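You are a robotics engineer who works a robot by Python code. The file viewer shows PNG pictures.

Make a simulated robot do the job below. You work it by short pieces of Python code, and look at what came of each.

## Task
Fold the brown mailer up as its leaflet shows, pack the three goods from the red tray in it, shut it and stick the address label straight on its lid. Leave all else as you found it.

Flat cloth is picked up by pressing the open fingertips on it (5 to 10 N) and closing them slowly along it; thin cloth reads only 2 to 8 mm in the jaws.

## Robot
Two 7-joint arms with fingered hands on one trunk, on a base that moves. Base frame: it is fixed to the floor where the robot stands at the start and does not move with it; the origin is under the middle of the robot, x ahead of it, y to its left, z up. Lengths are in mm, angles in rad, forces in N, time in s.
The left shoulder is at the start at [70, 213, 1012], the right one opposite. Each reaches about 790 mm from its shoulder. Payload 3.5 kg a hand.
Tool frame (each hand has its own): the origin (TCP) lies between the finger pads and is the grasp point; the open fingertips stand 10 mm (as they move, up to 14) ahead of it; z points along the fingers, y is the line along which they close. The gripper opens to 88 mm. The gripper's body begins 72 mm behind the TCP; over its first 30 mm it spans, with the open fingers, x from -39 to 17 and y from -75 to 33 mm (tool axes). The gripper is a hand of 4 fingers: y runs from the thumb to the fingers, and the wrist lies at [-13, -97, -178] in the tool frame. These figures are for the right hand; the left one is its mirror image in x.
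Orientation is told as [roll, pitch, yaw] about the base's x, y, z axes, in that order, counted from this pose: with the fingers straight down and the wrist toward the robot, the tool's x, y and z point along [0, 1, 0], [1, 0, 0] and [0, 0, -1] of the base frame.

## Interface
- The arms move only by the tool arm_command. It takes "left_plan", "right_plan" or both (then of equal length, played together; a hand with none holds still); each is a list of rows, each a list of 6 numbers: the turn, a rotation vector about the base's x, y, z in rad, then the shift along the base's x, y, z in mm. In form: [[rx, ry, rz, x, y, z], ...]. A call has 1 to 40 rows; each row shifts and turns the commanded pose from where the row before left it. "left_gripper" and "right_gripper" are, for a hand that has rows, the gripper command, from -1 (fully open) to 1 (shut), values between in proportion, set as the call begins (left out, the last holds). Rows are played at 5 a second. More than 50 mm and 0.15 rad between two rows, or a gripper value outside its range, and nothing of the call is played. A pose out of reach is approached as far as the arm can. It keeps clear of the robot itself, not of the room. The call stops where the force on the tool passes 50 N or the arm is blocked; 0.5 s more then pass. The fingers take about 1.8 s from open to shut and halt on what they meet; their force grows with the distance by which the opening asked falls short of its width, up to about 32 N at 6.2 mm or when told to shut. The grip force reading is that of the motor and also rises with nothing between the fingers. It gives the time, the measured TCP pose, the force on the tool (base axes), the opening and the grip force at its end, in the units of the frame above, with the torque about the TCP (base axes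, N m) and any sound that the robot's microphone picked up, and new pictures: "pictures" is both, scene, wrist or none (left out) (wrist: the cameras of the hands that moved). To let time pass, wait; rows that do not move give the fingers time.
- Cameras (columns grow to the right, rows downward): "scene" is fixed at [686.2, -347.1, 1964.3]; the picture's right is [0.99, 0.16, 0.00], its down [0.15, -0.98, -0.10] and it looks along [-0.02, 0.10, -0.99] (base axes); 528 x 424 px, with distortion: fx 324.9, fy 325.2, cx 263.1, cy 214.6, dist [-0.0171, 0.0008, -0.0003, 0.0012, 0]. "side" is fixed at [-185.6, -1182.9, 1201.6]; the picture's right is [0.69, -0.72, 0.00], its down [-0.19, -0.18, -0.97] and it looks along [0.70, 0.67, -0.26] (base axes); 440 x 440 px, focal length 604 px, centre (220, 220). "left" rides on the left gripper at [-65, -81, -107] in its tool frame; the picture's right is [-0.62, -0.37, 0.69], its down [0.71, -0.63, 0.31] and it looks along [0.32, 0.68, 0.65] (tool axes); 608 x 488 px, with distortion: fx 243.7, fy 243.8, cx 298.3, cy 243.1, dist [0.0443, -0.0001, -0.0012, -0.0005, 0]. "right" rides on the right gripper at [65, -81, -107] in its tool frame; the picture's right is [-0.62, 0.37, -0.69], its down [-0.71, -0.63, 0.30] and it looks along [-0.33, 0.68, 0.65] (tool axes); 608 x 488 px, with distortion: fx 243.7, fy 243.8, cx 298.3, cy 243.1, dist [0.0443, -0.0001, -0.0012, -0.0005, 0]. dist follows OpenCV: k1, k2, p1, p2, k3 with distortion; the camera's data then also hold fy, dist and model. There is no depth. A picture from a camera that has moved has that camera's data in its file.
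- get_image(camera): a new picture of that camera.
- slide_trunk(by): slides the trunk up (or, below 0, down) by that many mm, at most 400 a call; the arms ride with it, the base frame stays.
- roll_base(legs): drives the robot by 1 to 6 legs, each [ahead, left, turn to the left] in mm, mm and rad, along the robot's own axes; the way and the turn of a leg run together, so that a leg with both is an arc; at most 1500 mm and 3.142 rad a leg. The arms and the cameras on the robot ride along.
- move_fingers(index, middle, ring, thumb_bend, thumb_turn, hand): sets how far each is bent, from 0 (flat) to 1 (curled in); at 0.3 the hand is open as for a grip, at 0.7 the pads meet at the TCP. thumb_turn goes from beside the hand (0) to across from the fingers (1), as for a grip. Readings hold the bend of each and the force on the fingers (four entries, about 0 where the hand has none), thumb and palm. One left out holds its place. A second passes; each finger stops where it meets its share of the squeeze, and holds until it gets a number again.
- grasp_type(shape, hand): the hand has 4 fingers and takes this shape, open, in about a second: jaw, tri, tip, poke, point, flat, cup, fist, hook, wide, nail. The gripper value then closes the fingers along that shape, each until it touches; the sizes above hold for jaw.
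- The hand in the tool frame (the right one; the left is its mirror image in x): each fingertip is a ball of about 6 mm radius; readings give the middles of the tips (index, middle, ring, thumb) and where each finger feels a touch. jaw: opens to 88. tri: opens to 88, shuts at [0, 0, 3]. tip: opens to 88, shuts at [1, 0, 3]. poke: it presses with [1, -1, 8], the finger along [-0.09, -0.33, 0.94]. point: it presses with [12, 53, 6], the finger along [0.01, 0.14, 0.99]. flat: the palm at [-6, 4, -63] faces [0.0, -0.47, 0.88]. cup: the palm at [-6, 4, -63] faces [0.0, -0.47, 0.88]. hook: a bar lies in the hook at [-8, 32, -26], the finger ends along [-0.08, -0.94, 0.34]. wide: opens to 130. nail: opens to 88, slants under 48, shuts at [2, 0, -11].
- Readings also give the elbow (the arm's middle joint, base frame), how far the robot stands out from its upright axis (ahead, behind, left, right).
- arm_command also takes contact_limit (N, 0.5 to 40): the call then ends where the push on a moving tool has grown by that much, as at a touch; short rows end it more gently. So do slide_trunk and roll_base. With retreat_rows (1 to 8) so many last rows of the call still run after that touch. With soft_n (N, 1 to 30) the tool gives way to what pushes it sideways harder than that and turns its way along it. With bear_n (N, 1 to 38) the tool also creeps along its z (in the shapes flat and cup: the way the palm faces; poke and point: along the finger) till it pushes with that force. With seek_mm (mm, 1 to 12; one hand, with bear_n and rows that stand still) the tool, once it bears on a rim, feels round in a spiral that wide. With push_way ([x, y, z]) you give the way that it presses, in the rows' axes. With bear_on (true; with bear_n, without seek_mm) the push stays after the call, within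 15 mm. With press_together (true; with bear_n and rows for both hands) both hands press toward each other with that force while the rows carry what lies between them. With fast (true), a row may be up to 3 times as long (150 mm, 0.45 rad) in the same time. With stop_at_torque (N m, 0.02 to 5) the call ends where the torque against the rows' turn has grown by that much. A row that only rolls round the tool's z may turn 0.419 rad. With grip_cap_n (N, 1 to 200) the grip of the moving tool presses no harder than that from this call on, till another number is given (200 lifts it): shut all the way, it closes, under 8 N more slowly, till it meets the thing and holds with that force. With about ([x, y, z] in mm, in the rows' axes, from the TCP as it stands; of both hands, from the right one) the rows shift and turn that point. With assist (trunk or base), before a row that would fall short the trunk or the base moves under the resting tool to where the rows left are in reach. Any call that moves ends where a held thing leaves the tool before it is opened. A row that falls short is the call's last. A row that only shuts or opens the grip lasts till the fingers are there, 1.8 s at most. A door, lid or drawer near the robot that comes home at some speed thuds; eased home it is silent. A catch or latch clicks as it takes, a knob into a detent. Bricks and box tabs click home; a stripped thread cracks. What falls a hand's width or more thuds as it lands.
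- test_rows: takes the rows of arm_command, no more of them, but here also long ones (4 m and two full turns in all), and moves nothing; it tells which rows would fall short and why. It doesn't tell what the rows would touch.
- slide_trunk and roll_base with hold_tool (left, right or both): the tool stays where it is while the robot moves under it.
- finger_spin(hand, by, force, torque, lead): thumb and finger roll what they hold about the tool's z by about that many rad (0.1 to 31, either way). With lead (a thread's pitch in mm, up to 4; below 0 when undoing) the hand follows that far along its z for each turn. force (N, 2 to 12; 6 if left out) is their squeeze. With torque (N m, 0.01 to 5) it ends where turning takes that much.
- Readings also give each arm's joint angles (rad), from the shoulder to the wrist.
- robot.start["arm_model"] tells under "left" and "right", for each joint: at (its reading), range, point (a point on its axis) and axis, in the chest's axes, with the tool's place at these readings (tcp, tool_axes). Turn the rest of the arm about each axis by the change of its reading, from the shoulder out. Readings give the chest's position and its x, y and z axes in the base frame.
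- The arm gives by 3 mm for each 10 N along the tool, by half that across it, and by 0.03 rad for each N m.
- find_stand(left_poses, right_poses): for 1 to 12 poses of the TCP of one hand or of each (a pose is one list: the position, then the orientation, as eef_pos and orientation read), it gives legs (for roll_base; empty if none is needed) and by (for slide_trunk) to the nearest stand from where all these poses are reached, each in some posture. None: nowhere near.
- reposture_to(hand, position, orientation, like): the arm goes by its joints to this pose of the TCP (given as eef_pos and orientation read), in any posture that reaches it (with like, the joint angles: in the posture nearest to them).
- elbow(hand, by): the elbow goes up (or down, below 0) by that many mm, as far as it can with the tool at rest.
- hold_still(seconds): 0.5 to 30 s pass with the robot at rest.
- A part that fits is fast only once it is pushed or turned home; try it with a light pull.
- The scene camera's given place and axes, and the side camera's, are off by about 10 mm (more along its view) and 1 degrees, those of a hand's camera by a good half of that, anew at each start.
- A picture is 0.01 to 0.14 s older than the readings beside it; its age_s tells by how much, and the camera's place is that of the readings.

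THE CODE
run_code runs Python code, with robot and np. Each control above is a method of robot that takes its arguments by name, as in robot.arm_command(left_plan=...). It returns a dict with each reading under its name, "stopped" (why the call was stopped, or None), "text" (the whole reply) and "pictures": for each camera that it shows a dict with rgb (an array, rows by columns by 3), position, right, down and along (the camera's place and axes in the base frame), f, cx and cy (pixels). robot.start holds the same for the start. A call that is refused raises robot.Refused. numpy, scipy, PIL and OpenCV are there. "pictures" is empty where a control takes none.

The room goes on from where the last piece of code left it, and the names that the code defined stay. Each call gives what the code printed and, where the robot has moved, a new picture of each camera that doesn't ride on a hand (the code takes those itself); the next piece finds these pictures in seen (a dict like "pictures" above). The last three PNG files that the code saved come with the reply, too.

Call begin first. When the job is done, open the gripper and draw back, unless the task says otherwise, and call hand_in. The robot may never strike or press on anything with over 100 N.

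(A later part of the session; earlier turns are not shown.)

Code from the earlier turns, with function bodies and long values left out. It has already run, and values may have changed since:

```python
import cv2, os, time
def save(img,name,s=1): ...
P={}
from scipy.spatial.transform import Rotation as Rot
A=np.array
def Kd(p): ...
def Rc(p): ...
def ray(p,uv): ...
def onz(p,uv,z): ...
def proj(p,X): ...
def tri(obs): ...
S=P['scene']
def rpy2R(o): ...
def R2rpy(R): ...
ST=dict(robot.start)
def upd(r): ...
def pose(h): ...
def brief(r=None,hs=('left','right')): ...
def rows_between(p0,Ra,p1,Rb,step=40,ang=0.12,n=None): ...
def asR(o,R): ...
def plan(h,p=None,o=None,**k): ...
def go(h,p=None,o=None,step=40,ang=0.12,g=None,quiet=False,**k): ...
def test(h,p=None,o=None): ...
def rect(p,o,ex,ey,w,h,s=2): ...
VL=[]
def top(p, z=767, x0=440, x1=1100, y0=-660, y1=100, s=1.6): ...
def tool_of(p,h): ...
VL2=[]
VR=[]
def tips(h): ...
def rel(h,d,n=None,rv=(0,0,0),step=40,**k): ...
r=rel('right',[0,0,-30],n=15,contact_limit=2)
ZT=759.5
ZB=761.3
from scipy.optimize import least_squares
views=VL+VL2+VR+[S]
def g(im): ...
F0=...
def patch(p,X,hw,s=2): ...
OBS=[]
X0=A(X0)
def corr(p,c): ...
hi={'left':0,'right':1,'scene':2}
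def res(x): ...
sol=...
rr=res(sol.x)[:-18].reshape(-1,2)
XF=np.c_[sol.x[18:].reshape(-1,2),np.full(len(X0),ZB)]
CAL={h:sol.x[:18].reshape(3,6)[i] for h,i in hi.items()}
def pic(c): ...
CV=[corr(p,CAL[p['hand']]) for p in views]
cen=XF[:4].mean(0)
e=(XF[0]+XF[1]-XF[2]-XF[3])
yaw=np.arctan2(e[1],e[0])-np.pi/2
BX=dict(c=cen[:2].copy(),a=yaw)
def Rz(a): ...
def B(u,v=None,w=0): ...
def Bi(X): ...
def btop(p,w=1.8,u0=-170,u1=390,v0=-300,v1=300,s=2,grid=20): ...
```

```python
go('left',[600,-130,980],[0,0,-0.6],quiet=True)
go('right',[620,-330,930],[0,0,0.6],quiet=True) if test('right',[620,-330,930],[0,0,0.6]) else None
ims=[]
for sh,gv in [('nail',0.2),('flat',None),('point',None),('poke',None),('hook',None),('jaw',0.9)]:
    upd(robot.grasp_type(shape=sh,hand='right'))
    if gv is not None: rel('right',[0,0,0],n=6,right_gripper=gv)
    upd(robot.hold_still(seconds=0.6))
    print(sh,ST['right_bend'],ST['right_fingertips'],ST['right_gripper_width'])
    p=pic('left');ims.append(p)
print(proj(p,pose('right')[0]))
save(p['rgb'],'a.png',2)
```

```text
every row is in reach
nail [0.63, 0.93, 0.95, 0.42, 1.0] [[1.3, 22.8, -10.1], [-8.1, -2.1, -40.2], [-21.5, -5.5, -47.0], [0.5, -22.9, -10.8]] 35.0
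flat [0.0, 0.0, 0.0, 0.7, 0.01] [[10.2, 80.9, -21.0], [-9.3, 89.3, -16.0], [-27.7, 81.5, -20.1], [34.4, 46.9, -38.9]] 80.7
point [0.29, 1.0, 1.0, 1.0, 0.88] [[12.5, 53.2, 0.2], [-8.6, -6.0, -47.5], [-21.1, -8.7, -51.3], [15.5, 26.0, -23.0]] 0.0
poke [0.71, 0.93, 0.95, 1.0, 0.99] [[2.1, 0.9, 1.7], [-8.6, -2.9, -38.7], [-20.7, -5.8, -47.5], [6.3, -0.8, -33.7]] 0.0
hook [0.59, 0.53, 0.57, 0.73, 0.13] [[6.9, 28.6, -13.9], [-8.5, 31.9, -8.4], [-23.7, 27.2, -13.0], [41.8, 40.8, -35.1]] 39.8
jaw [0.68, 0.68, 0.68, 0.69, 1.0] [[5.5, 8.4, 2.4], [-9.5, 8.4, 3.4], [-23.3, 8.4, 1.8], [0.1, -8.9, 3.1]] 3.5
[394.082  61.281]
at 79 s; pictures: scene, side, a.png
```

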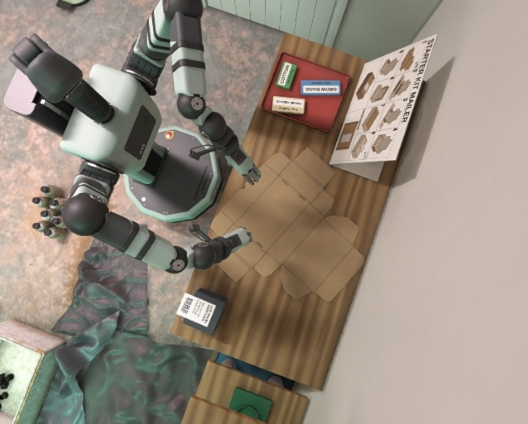

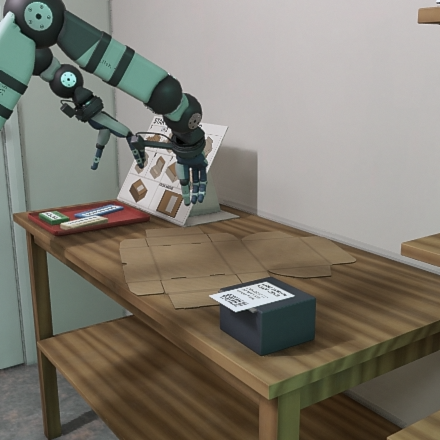

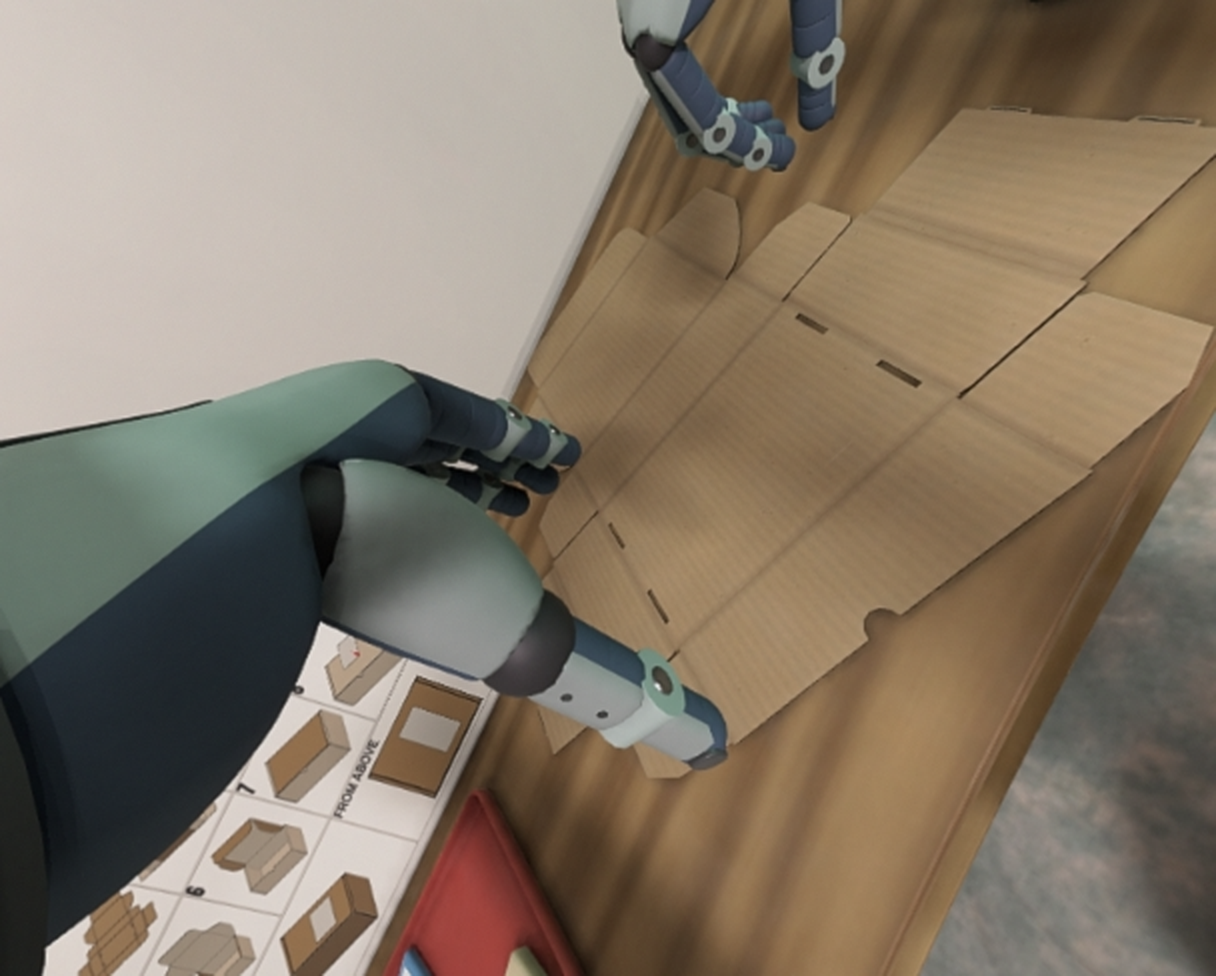

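```python
go('left',[620,-110,930],[0,-0.1,-0.7],quiet=True)
if test('right',[610,-330,880],[0.6,0,0.4]): go('right',[610,-330,880],[0.6,0,0.4],quiet=True)
def toolview(p,h,x=0,s=2.6):
    pos,R=pose(h)
    im=rect(p,pos+R@A([x,120,-130]),-R[:,1],R[:,2],220,160,s).copy()
    for y in range(-100,121,20):
        cv2.putText(im,str(y),(int((120-y)*s)-10,10),0,0.35,(255,255,0),1)
        for z in range(-120,31,20):
            cv2.circle(im,(int((120-y)*s),int((z+130)*s)),1,(0,255,255),-1)
            if y==120: cv2.putText(im,str(z),(0,int((z+130)*s)),0,0.35,(255,255,0),1)
    for t in ST[h+'_fingertips']: cv2.circle(im,(int((120-t[1])*s),int((t[2]+130)*s)),int(6*s),(255,0,0),1)
    return im
ims=[]
for sh,gv in [('nail',0.2),('flat',None),('point',None),('poke',None),('jaw',-1),('jaw',0.9)]:
    upd(robot.grasp_type(shape=sh,hand='right'))
    if gv is not None: rel('right',[0,0,0],n=6,right_gripper=gv)
    upd(robot.hold_still(seconds=0.6))
    p=pic('left');ims.append(toolview(p,'right',3))
pos,R=pose('right');print((p['position']-pos)@R)
save(np.concatenate([np.concatenate(ims[:3],1),np.concatenate(ims[3:],1)],0),'a.png')
```

```text
every row is in reach
[288.219  -3.499  25.864]
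at 100 s; pictures: scene, side, a.png
```

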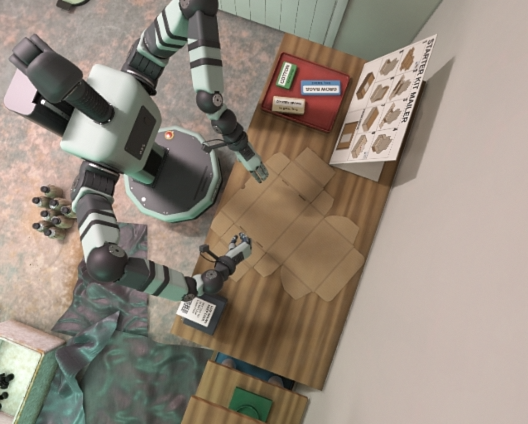

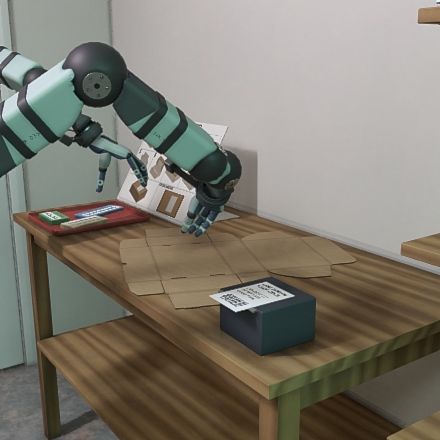

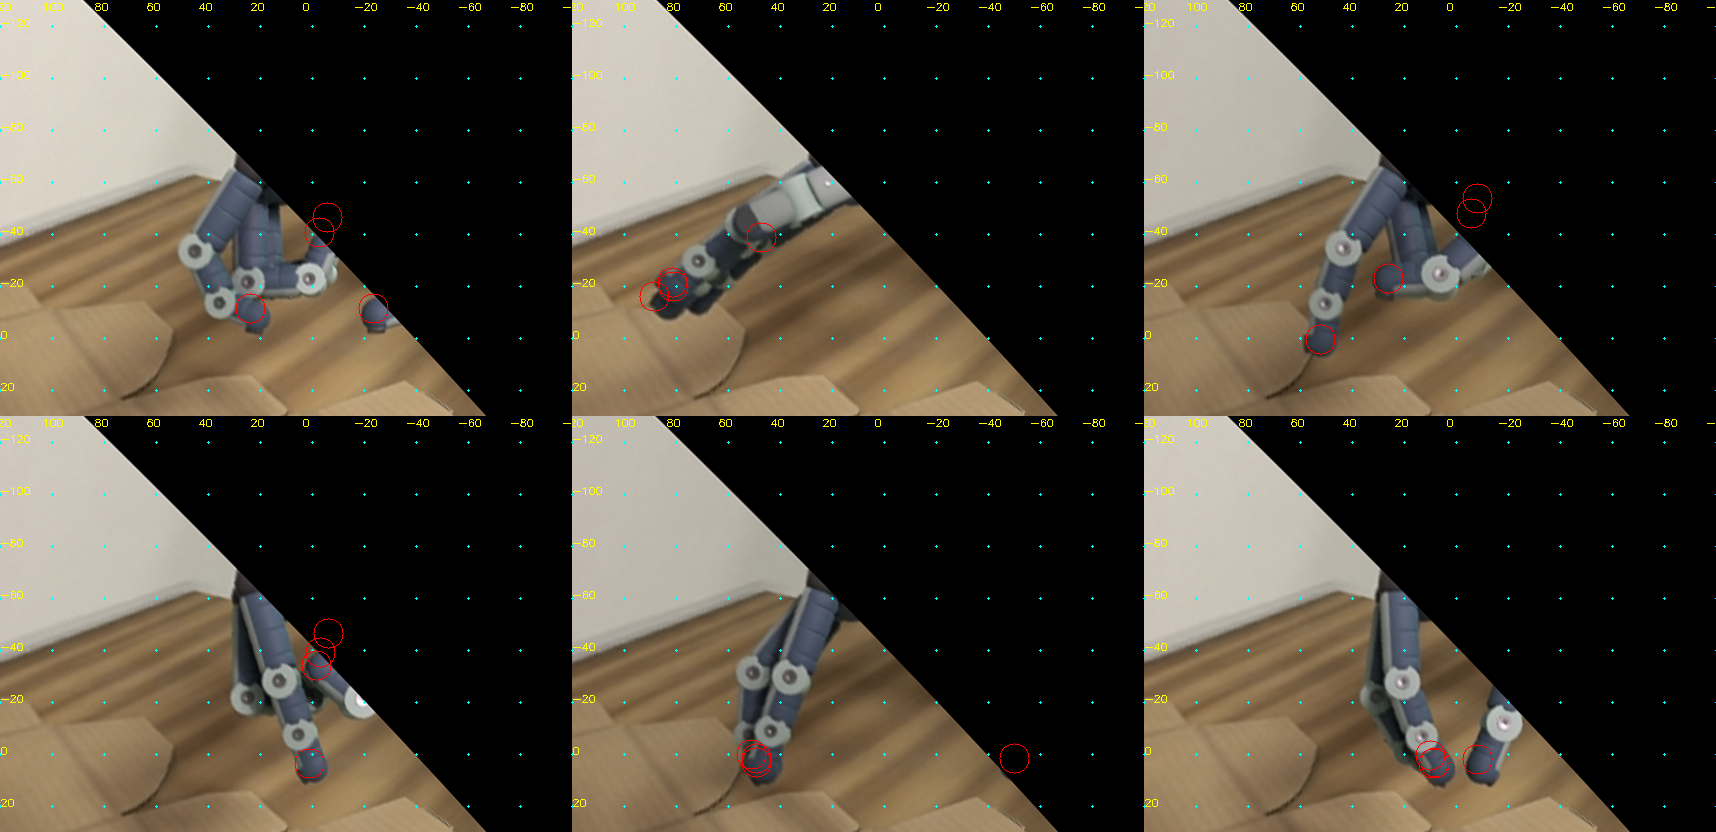

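```python
go('right',[560,-420,950],[0,0,-0.2],quiet=True)
upd(robot.grasp_type(shape='jaw',hand='right'))
Sc=CV[-1]
c=onz(Sc,A([(512,997),(855,98),(967,1172)])/3,ZT);print(c)
e=c[1]-c[0];TA=np.arctan2(e[1],e[0])-np.pi/2;print(TA)
TO=c[0]+e*0.5;print(TO)
def T(a,b=None,w=0):
    if b is None: a,b,w=a
    return TO+Rz(TA)@A([a,b,w],float)
def Ti(X): return (A(X,float)-TO)@Rz(TA)
def ttop(p,w=1.8,u0=-120,u1=620,v0=-640,v1=640,s=1.2,grid=50):
    Rb=Rz(TA)
    im=rect(p,T(u1,v1,w),-Rb[:,1],-Rb[:,0],v1-v0,u1-u0,s).copy()
    if grid:
        for u in range(int(np.ceil(u0/grid))*grid,int(u1)+1,grid):
            y=int(round((u1-u)*s));cv2.putText(im,str(u),(2,y+4),0,0.4,(255,255,0),1)
            for v in range(int(np.ceil(v0/grid))*grid,int(v1)+1,grid):
                cv2.circle(im,(int(round((v1-v)*s)),y),1,(0,255,255),-1)
        for v in range(int(np.ceil(v0/grid))*grid,int(v1)+1,grid):
            cv2.putText(im,str(v),(int((v1-v)*s)-12,10),0,0.35,(255,255,0),1)
    return im
print(Ti(B(0,0)),BX['a']-TA,'robot',Ti([*ST['robot x, y, heading'][:2],0]))
save(ttop(Sc,0),'a.png');save(ttop(CV[2],0),'b.png')
```

```text
[[ 415.788 -704.271  759.5  ]
 [ 661.28   483.026  759.5  ]
 [ 980.277 -824.591  759.5  ]]
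-0.20389222995219924
[ 538.534 -110.622  759.5  ]
[194.329 -77.7     0.   ] -0.388487877630748 robot [-402.032   -8.049 -759.5  ]
at 103 s; pictures: scene, side, a.png, b.png
```

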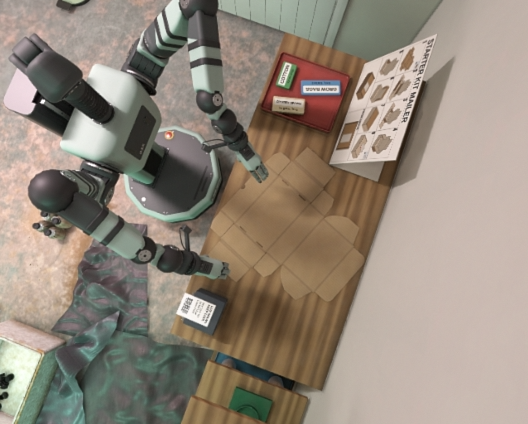

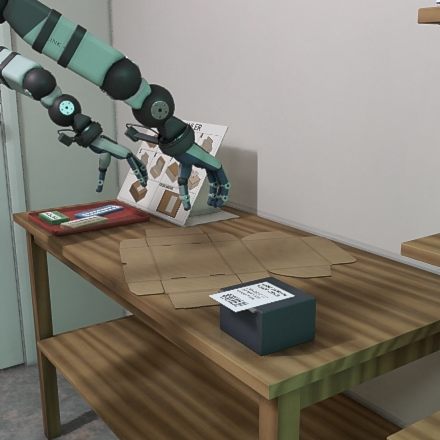

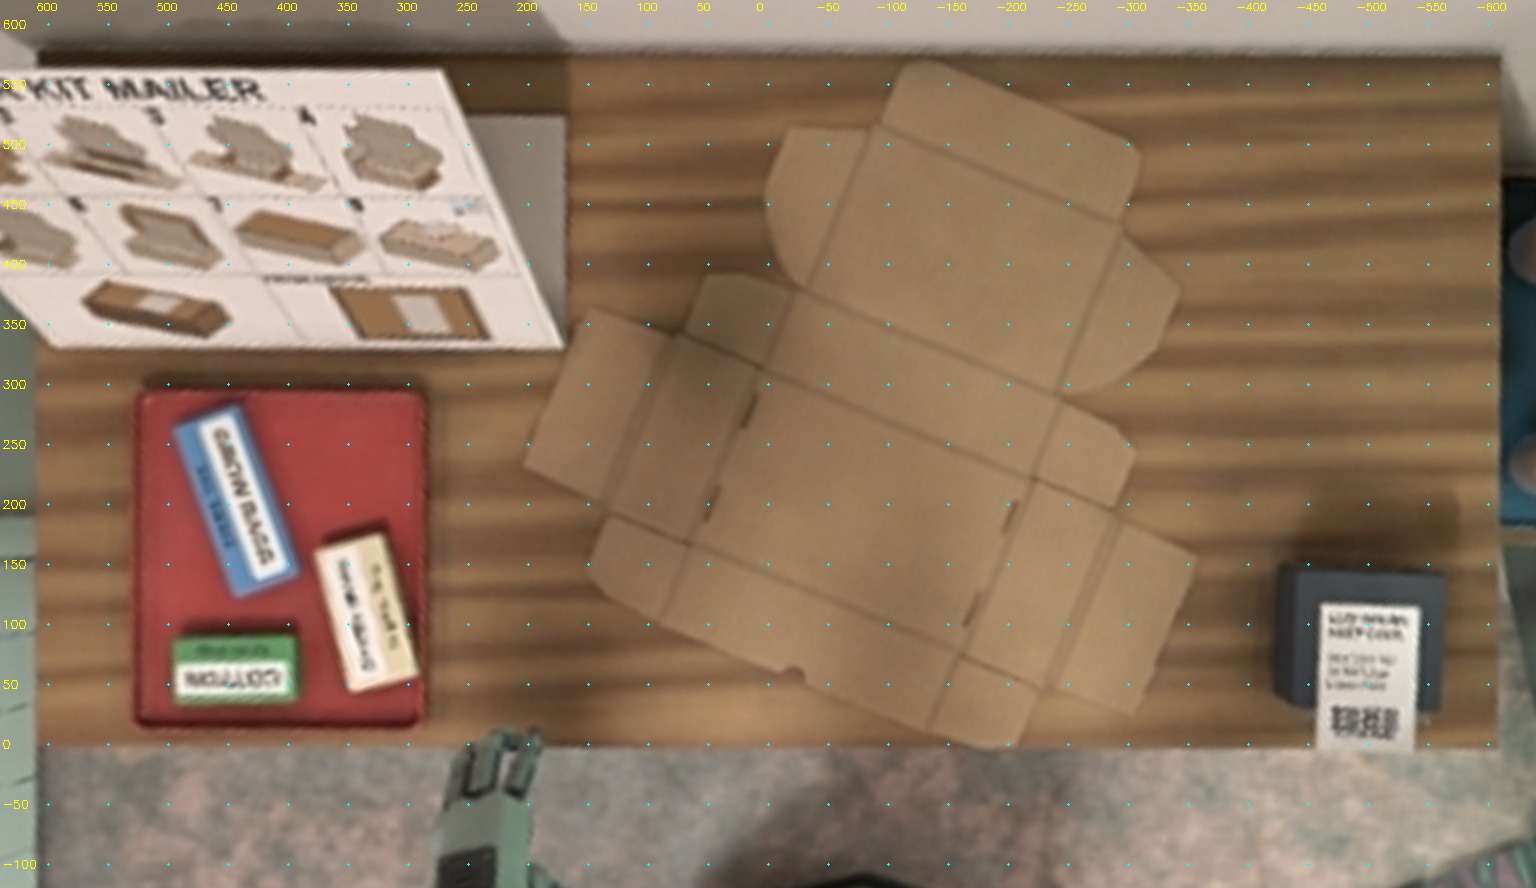

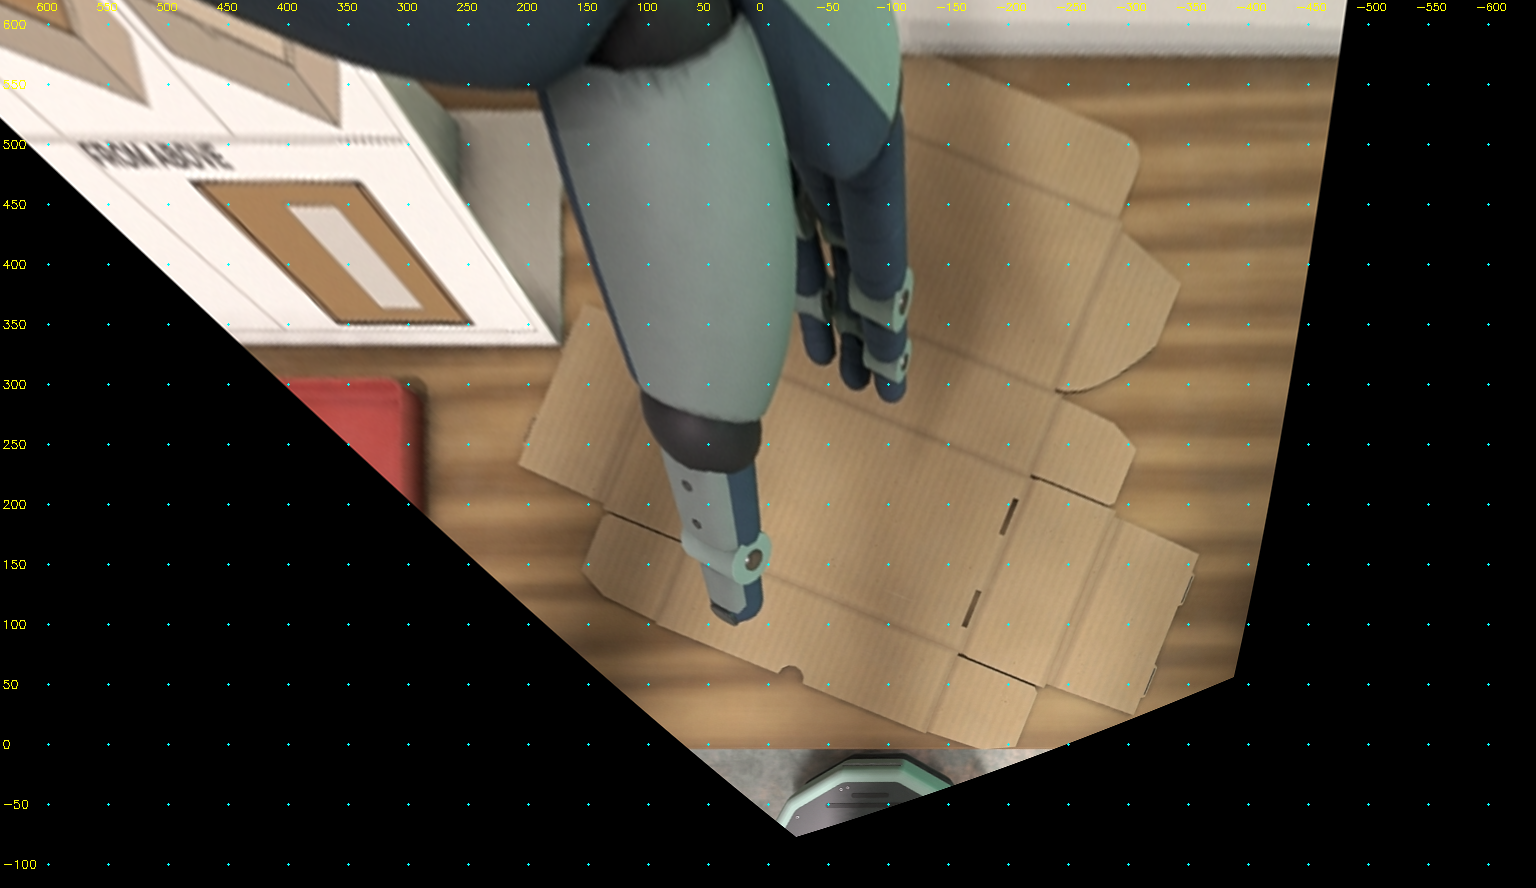

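```python
go('left',T(60,230,230),[0,0,-0.4],quiet=True)
go('right',B(15,0,100),[0,0,-0.35],quiet=True)
go('right',B(15,0,25),quiet=True)
r=rel('right',[0,0,-25],n=10,contact_limit=3);brief(r,['right'])
r=rel('right',[0,0,0],n=6,bear_n=6);brief(r,['right']);print(r.get('right_touch'))
p0=pose('right')[0]
d=Rz(TA)@A([-50,0,0])
r=rel('right',d,n=8,bear_n=6);brief(r,['right'])
save(ttop(pic('scene')),'a.png')
```

```text
STOPPED: stopped in row 7 (right hand): the force on the tool changed by as much as was asked; the commanded pose now lies on the row's line, as far along as the tool got
right pos [727.3, -234.2, 771.7] ori [-0.004, -0.001, -0.349] F [0.3, 0.6, 0.3] w 81.7 gf 0.1 ff [0.0, 0.4, 0.0, 0.1, 0.0, 0.1]
right pos [727.4, -232.5, 771.5] ori [-0.004, -0.014, -0.35] F [-1.2, 0.0, 6.8] w 81.6 gf 0.1 ff [0.0, 6.1, 0.0, 0.0, 0.0, 0.1]
[None, [-7.5, 53.1, 9.1], None, None]
right pos [681.8, -224.1, 771.9] ori [-0.001, -0.022, -0.35] F [2.9, -0.5, 6.6] w 82.5 gf 0.1 ff [0.0, 6.8, 0.1, 0.1, 0.3, 0.0]
at 116 s; pictures: scene, side, a.png
```

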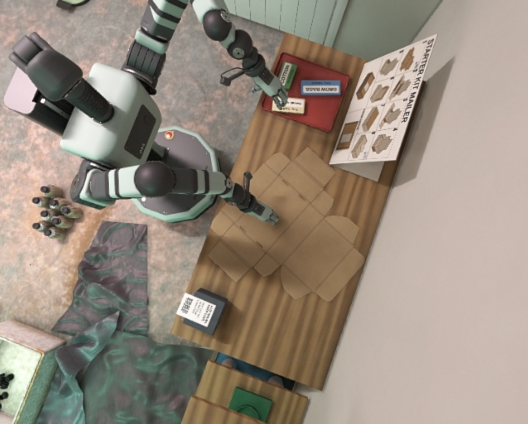

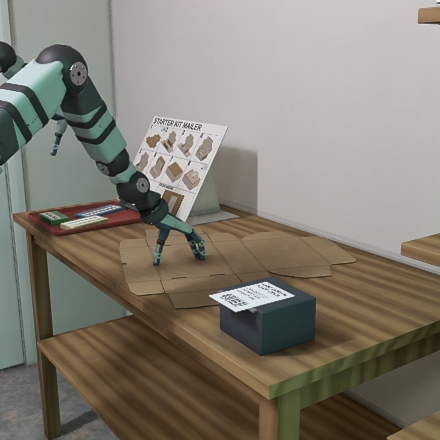

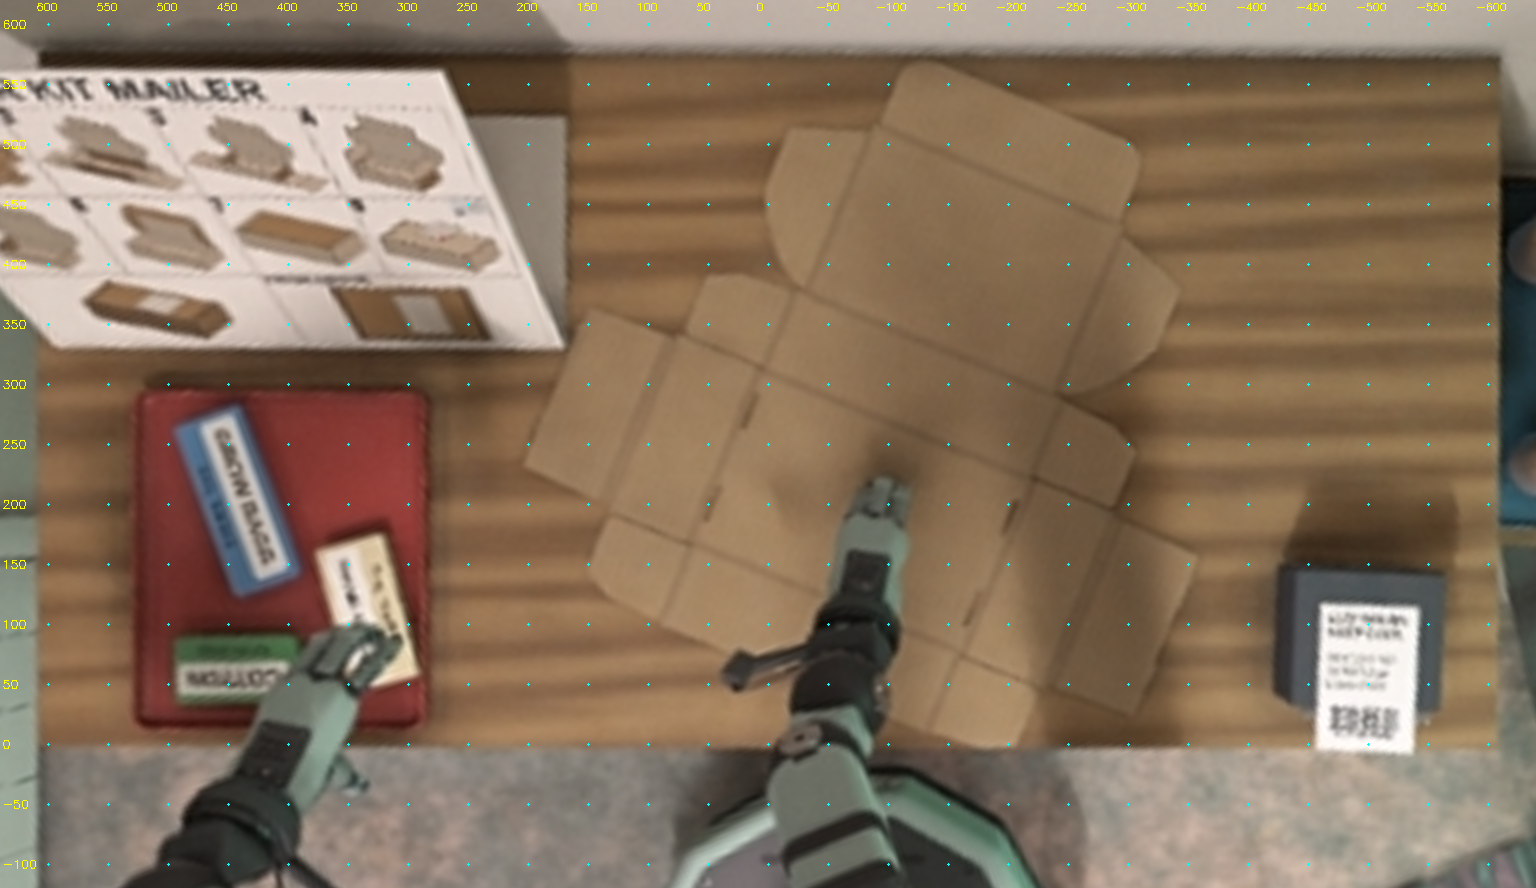

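```python
rel('right',[0,0,40])
upd(robot.grasp_type(shape='wide',hand='right'));upd(robot.hold_still(seconds=0.6));print(ST['right_fingertips'],ST['right_bend'])
ft=A(ST['right_fingertips'])
go('right',B(10,0,25),[0,0,-0.35],quiet=True)
r=rel('right',[0,0,-35],n=14,contact_limit=3);brief(r,['right'])
r=rel('right',[0,0,0],n=6,bear_n=6);brief(r,['right']);print(r.get('right_touch'),r['right_fingertips'])
```

```text
[[6.6, 69.3, -13.3], [-8.7, 70.8, -11.3], [-22.9, 72.2, -14.3], [0.4, -71.1, -12.7]] [0.13, 0.15, 0.11, 0.0, 1.0]
STOPPED: stopped in row 14 (right hand): the force on the tool changed by as much as was asked; the commanded pose now lies on the row's line, as far along as the tool got
right pos [721.2, -231.1, 757.3] ori [0.002, -0.004, -0.35] F [-0.2, -0.4, 0.7] w 130.0 gf 0.0 ff [0.0, 0.7, 0.1, 0.1, 0.1, 0.1]
right pos [720.7, -231.6, 756.1] ori [0.002, -0.015, -0.353] F [-1.1, -0.3, 5.9] w 130.1 gf 0.1 ff [0.1, 4.6, 0.1, 0.0, 1.4, 0.0]
[None, [-8.9, 74.6, -5.4], None, [0.3, -70.9, -8.2]] [[6.6, 69.3, -13.3], [-8.9, 71.5, -12.2], [-22.9, 72.2, -14.3], [-0.3, -71.2, -14.7]]
at 124 s; pictures: scene, side
```

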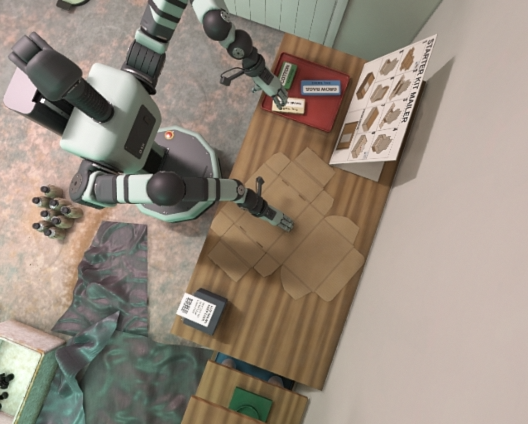

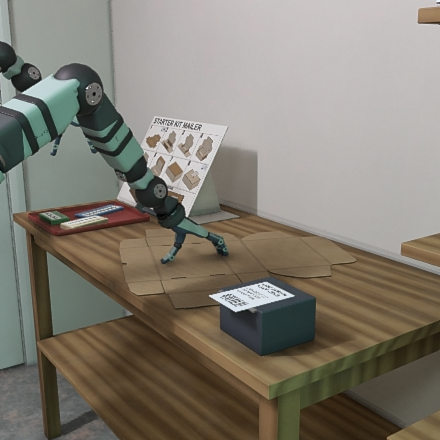

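```python
r=rel('right',Rz(TA)@A([-30,0,0]),n=6,bear_n=6);brief(r,['right']);print(r.get('right_touch'),r['right_fingertips'])
save(ttop(pic('scene')),'a.png')
```

```text
right pos [693.5, -226.0, 755.1] ori [0.003, -0.011, -0.351] F [1.7, -1.0, 7.3] w 129.7 gf 0.1 ff [0.0, 4.4, 0.1, 0.0, 2.3, 0.0]
[None, [-8.5, 75.6, -6.1], None, [-0.2, -71.0, -8.6]] [[6.6, 69.3, -13.3], [-9.4, 71.3, -11.6], [-22.9, 72.2, -14.3], [0.1, -71.4, -12.5]]
at 125 s; pictures: scene, side, a.png
```

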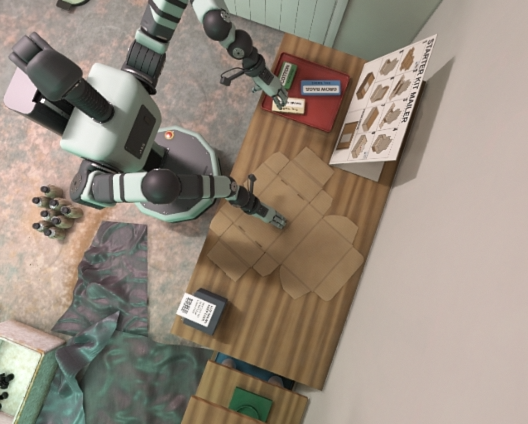

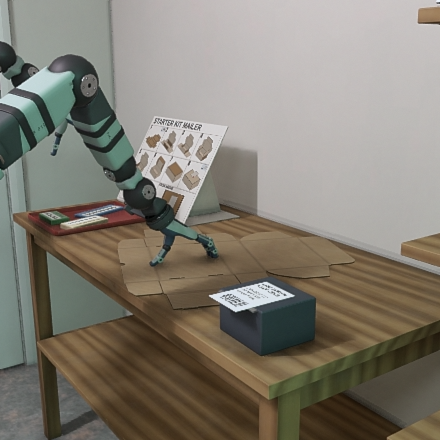

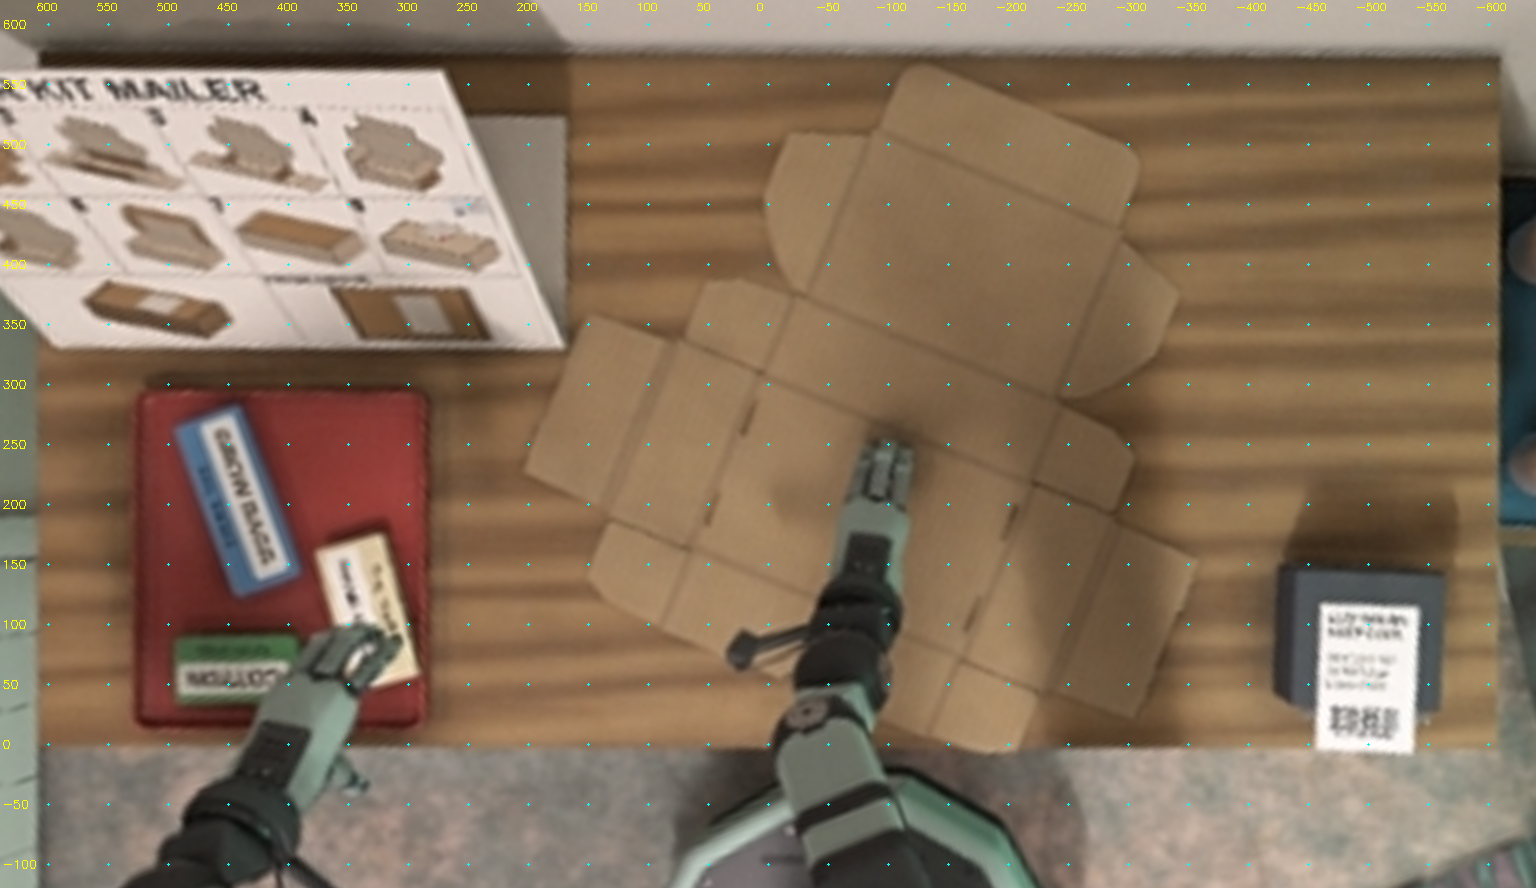

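```python
rel('right',[0,0,60])
upd(robot.grasp_type(shape='flat',hand='right'));upd(robot.grasp_type(shape='flat',hand='left'));upd(robot.hold_still(seconds=0.5))
BX['c']=(B(0,0)+Rz(TA)@A([-4.5,0,0]))[:2]
def ftip(h,i=1): return A(ST[h+'_fingertips'][i],float)
def tcp_for(X,o,pt): return A(X,float)-asR(o,None)@A(pt,float)
def got(h,X,o=None,pt=None,i=1,**k):
    R=asR(o,pose(h)[1]); pt=ftip(h,i) if pt is None else A(pt)
    return go(h,A(X)-R@pt,R,**k)
def testt(h,X,o=None,pt=None,i=1):
    R=asR(o,pose(h)[1]); pt=ftip(h,i) if pt is None else A(pt)
    return test(h,A(X)-R@pt,R)
testt('right',B(55,-95,40),[0,0.1,-0.2])
got('right',B(55,-95,40),[0,0.1,-0.2])
testt('left',B(55,95,60),[0,0.1,-0.9])
got('left',B(55,95,140),[0,0.1,-0.9])
got('left',B(55,95,40),[0,0.1,-0.9])
for h in('left','right'):
    got(h,tips(h)[1]-A([0,0,22]),quiet=True)
    r=rel(h,[0,0,-20],n=10,contact_limit=2.5);brief(r,[h]);print(r.get(h+'_touch'),ftip(h),Bi(tips(h)[1]))
```

```text
every row is in reach
right pos [615.0, -308.1, 790.9] ori [0.0, 0.1, -0.2] F [-0.5, -0.2, 0.2] w 80.7 gf 0.0 ff [0.0, 0.1, 0.0, 0.0, 0.1, 0.1]
every row is in reach
left pos [742.7, -115.2, 892.7] ori [-0.001, 0.103, -0.903] F [0.1, 0.1, 0.3] w 0.0 gf 0.0 ff [0.1, 0.0, 0.1, 0.1, 0.0, 0.1]
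left pos [745.7, -110.6, 792.1] ori [-0.001, 0.103, -0.903] F [-0.1, 0.3, -0.7] w 0.0 gf 0.0 ff [0.0, 0.0, 0.0, 0.0, 0.0, 0.1]
STOPPED: stopped in row 9 (left hand): the force on the tool changed by as much as was asked; the commanded pose now lies on the row's line, as far along as the tool got
left pos [744.5, -111.4, 759.4] ori [0.0, 0.091, -0.898] F [0.3, 0.6, 1.4] w 0.0 gf 0.1 ff [0.0, 1.8, 0.0, 0.1, 0.0, 0.0]
[None, [8.9, 90.3, -11.9], None, None] [  9.   88.5 -17.1] [54.431 95.955  8.887]
STOPPED: stopped in row 8 (right hand): the force on the tool changed by as much as was asked; the commanded pose now lies on the row's line, as far along as the tool got
right pos [615.6, -308.4, 760.1] ori [0.0, 0.094, -0.2] F [0.2, 0.5, 2.1] w 80.7 gf 0.0 ff [0.1, 1.8, 0.1, 0.1, 0.1, 0.0]
[None, [-9.1, 90.6, -11.9], None, None] [ -9.4  89.4 -17.1] [ 56.565 -95.083   9.233]
at 139 s; pictures: scene, side
```

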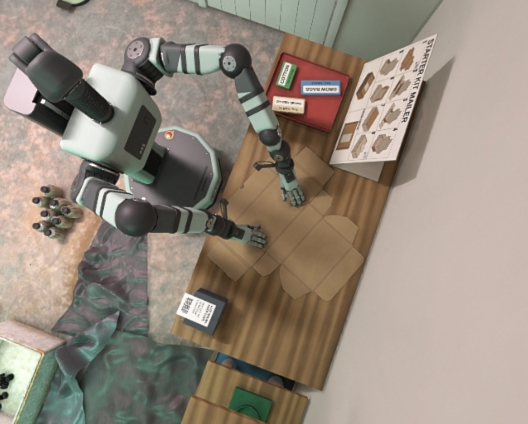

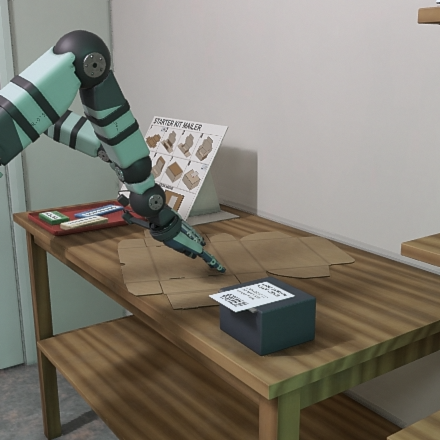

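```python
def both(lr,rr,**k):
    r=upd(robot.arm_command(left_plan=[list(map(float,x)) for x in lr],right_plan=[list(map(float,x)) for x in rr],**k));return r
def rigid_rows(h,c0,c1,da,n):
    p=pose(h)[0];out=[];q=p.copy()
    for i in range(1,n+1):
        s=i/n;X=c0+(c1-c0)*s+Rz(da*s)@(p-c0);out.append(np.r_[0,0,da/n,X-q]);q=X
    return out
r=both([[0,0,0,0,0,-1.5]]*2,[[0,0,0,0,0,-1.5]]*2);brief(r)
c0=B(0,0);c1=c0+Rz(TA)@A([-40,0,0])
r=both(rigid_rows('left',c0,c1,0.1,10),rigid_rows('right',c0,c1,0.1,10));brief(r)
BX['c']=c1[:2];BX['a']+=0.1
save(btop(pic('scene')),'a.png')
```

```text
left pos [745.8, -110.6, 757.5] ori [0.001, 0.083, -0.9] F [-0.2, 0.2, 2.8] w 0.0 gf 0.1 ff [0.0, 2.9, 0.0, 0.0, 0.1, 0.0]
right pos [615.3, -307.9, 757.3] ori [0.001, 0.086, -0.197] F [-1.3, 0.6, 3.2] w 80.7 gf 0.1 ff [0.1, 3.6, 0.0, 0.0, 0.0, 0.0]
left pos [695.1, -100.5, 757.5] ori [0.005, 0.081, -0.803] F [1.6, -1.4, 4.2] w 0.0 gf 0.0 ff [0.0, 3.6, 0.0, 0.0, 0.1, 0.0]
right pos [587.1, -308.8, 757.1] ori [-0.001, 0.081, -0.103] F [1.6, -0.9, 4.1] w 80.7 gf 0.1 ff [0.1, 5.1, 0.0, 0.0, 0.0, 0.0]
at 142 s; pictures: scene, side, a.png
```

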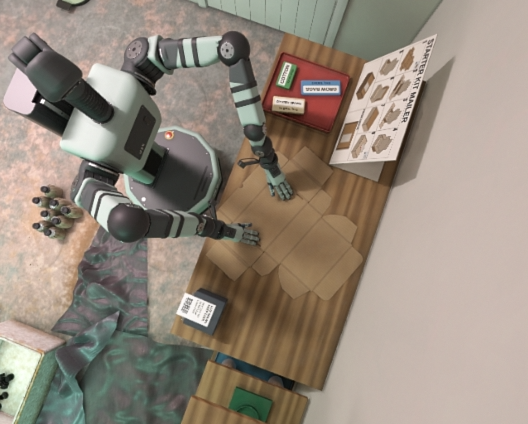

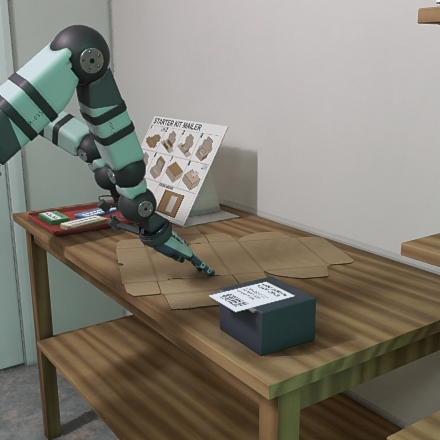

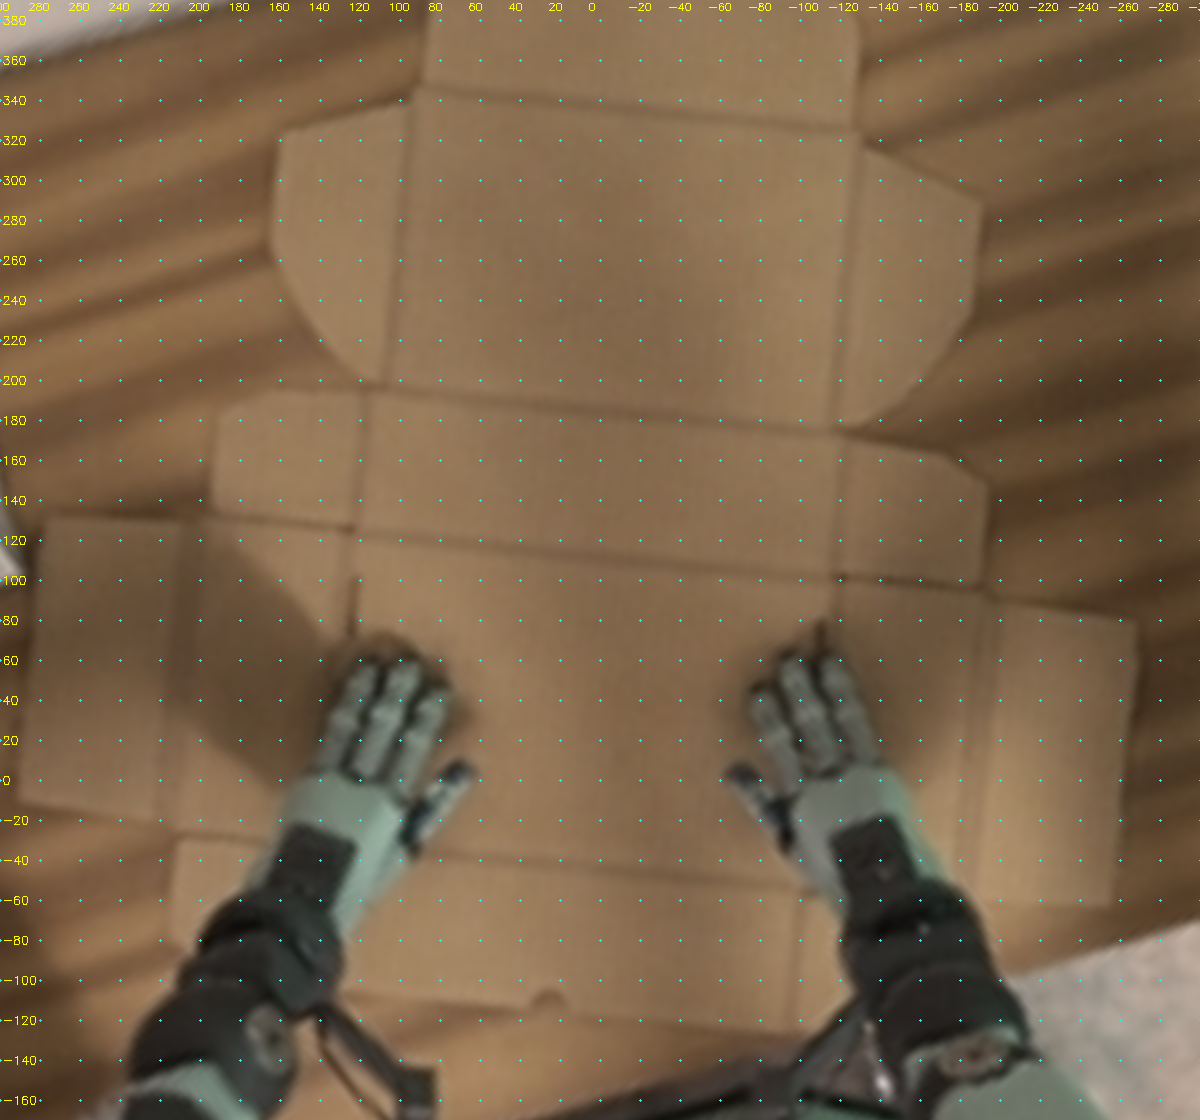

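```python
both([[0,0,0,0,0,30]]*2,[[0,0,0,0,0,30]]*2)
def H(R=np.eye(3),t=(0,0,0)):
    M=np.eye(4);M[:3,:3]=R;M[:3,3]=t;return M
def hinge(o,d,ang):
    # child frame: x outward along d (2d), y = z cross x, z inner face; fold up by ang (deg)
    return H(Rz(np.arctan2(d[1],d[0]))@Rot.from_euler('y',-np.radians(ang)).as_matrix(),(o[0],o[1],0))
ANG=dict(F=0,K=0,FL=0,FR=0,KL=0,KR=0,SL=0,SR=0,TL=0,TR=0,IL=0,IR=0,D=0,DL=0,DR=0,U=0)
def frames(a=None):
    a={**ANG,**(a or {})}
    f={'base':H(Rz(BX['a']),B(0,0,1))}
    f['F']=f['base']@hinge((-78.5,0),(-1,0),a['F']);f['K']=f['base']@hinge((78.5,0),(1,0),a['K'])
    f['FL']=f['F']@hinge((0,-120),(0,-1),a['FL']);f['FR']=f['F']@hinge((0,120),(0,1),a['FR'])
    f['KL']=f['K']@hinge((0,120),(0,1),a['KL']);f['KR']=f['K']@hinge((0,-120),(0,-1),a['KR'])
    for s,sg in(('L',1),('R',-1)):
        f['S'+s]=f['base']@hinge((0,sg*123),(0,sg),a['S'+s]);f['T'+s]=f['S'+s]@hinge((73,0),(1,0),a['T'+s]);f['I'+s]=f['T'+s]@hinge((7,0),(1,0),a['I'+s])
    f['D']=f['K']@hinge((72,0),(1,0),a['D']);f['U']=f['D']@hinge((152.5,0),(1,0),a['U'])
    f['DL']=f['D']@hinge((0,112),(0,1),a['DL']);f['DR']=f['D']@hinge((0,-112),(0,-1),a['DR'])
    return f
ear=A([(0,2),(70,2),(73,5),(73,55),(48,67.5),(0,70)],float)
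flp=A([(0,2),(15,5),(30,17),(48,40),(63,68),(63,123),(0,145)],float)
M_=A([1,-1])
POLY={'base':[(-78.5,-123),(78.5,-123),(78.5,123),(-78.5,123)],'F':[(0,-120),(72.5,-120),(72.5,-10),(62.5,0),(72.5,10),(72.5,120),(0,120)],'K':[(0,-120),(72,-120),(72,120),(0,120)],
 'FL':ear,'FR':ear*M_,'KL':ear*M_,'KR':ear,'D':[(0,-112),(152.5,-112),(152.5,112),(0,112)],'U':[(0,-106),(50,-106),(63,-101),(68,-88),(68,88),(63,101),(50,106),(0,106)],'DL':flp*M_,'DR':flp}
for s in 'LR':
    POLY['S'+s]=[(0,-78.5),(73,-78.5),(73,78.5),(0,78.5)];POLY['T'+s]=[(0,-75),(7,-75),(7,75),(0,75)];POLY['I'+s]=[(0,-75),(71,-72),(71,-55),(74,-55),(74,-27),(71,-27),(71,27),(74,27),(74,55),(71,55),(71,72),(0,75)]
def PP(n,x,y,z=0,a=None): return (frames(a)[n]@A([x,y,z,1.]))[:3]
def wire(p,a=None,s=2,only=None,col=(0,255,255),crop=None):
    im=cv2.resize(np.ascontiguousarray(p['rgb']),None,fx=s,fy=s,interpolation=cv2.INTER_CUBIC);f=frames(a)
    L_=[(n,P_) for n,P_ in POLY.items()]+[('base',[(su*25,sv*114.2),(su*57,sv*114.2),(su*57,sv*119),(su*25,sv*119)]) for su in(1,-1) for sv in(1,-1)]
    for n,Pl in L_:
        if only and n not in only: continue
        Pl=A(Pl,float);Q=np.concatenate([np.linspace(Pl[i],Pl[(i+1)%len(Pl)],max(2,int(np.linalg.norm(Pl[i]-Pl[(i+1)%len(Pl)])/4))) for i in range(len(Pl))])
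        X=(f[n]@np.c_[Q,np.zeros(len(Q)),np.ones(len(Q))].T).T[:,:3]
        c=(X-p['position'])@Rc(p);ok=(c[:,2]>10)&(np.hypot(c[:,0],c[:,1])<2*c[:,2])
        if ok.sum()>1:
            for q in (proj(p,X[ok])+0.5)*s-0.5: cv2.circle(im,(int(round(q[0])),int(round(q[1]))),1,col,-1)
    if crop: im=im[int(crop[1]*s):int(crop[3]*s),int(crop[0]*s):int(crop[2]*s)]
    return im
# template of the flat blank, from the calibrated views
BX0=dict(c=cen[:2].copy(),a=yaw);BX.update(BX0)
FB=Bi(XF)
TPL={}
def bpatch(p,u,v,hw,s=2):
    Rb=Rz(BX['a']);return rect(p,B(u+hw,v+hw,1.8),-Rb[:,1],-Rb[:,0],2*hw,2*hw,s)
for j in [0,1,2,3,4,5,6,7,8,9,10,11,13,14,15,16,17,18,19,20,21,22]:
    acc=[]
    for k,jj,o,mx in OBS:
        if jj==j and mx>0.8 and k<17:
            Y=Bi(onz(CV[k],o,ZB));acc.append(g(bpatch(CV[k],Y[0],Y[1],36))[36:-36,36:-36])
    if acc: TPL[j]=np.mean(acc,0)
def locate(ps,js=None,srch=16,thr=0.65,apply=True):
    src=[];dst=[]
    for p in ps:
        for j in (js or TPL):
            if j not in TPL: continue
            big=bpatch(p,FB[j,0],FB[j,1],18+srch);m=cv2.matchTemplate(g(big),TPL[j],cv2.TM_CCOEFF_NORMED);_,mx,_,(x,y)=cv2.minMaxLoc(m)
            if mx>thr and 0<x<m.shape[1]-1 and 0<y<m.shape[0]-1 and not (big[y:y+72,x:x+72].sum(2)==0).any():
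                src.append(FB[j,:2]);dst.append(FB[j,:2]+A([srch-y/2,srch-x/2]))
    src=A(src);dst=A(dst)
    if len(src)<2: print('too few',len(src));return
    f=lambda x:(src@Rz(x[2])[:2,:2].T+x[:2]-dst).ravel()
    s_=least_squares(f,[0,0,0],loss='soft_l1',x_scale=[1,1,.01]);print('n',len(src),'shift',s_.x,'med res',np.median(np.abs(f(s_.x))))
    if apply: BX['c']=B(s_.x[0],s_.x[1])[:2];BX['a']+=s_.x[2]
    print('table frame',Ti(B(0,0))[:2],BX['a']-TA)
ps=[pic('scene'),pic('left'),pic('right')]
locate(ps);locate(ps[1:])
save(wire(ps[1]),'a.png');save(wire(ps[2]),'b.png')
```

```text
n 39 shift [-7.071 -3.597  0.003] med res 0.9055222962618643
table frame [186.422 -78.351] -0.3852398569244996
n 23 shift [ 1.01  -0.524  0.001] med res 0.5727063085410506
table frame [187.161 -79.216] -0.3847133555289366
at 144 s; pictures: scene, side, a.png, b.png
```

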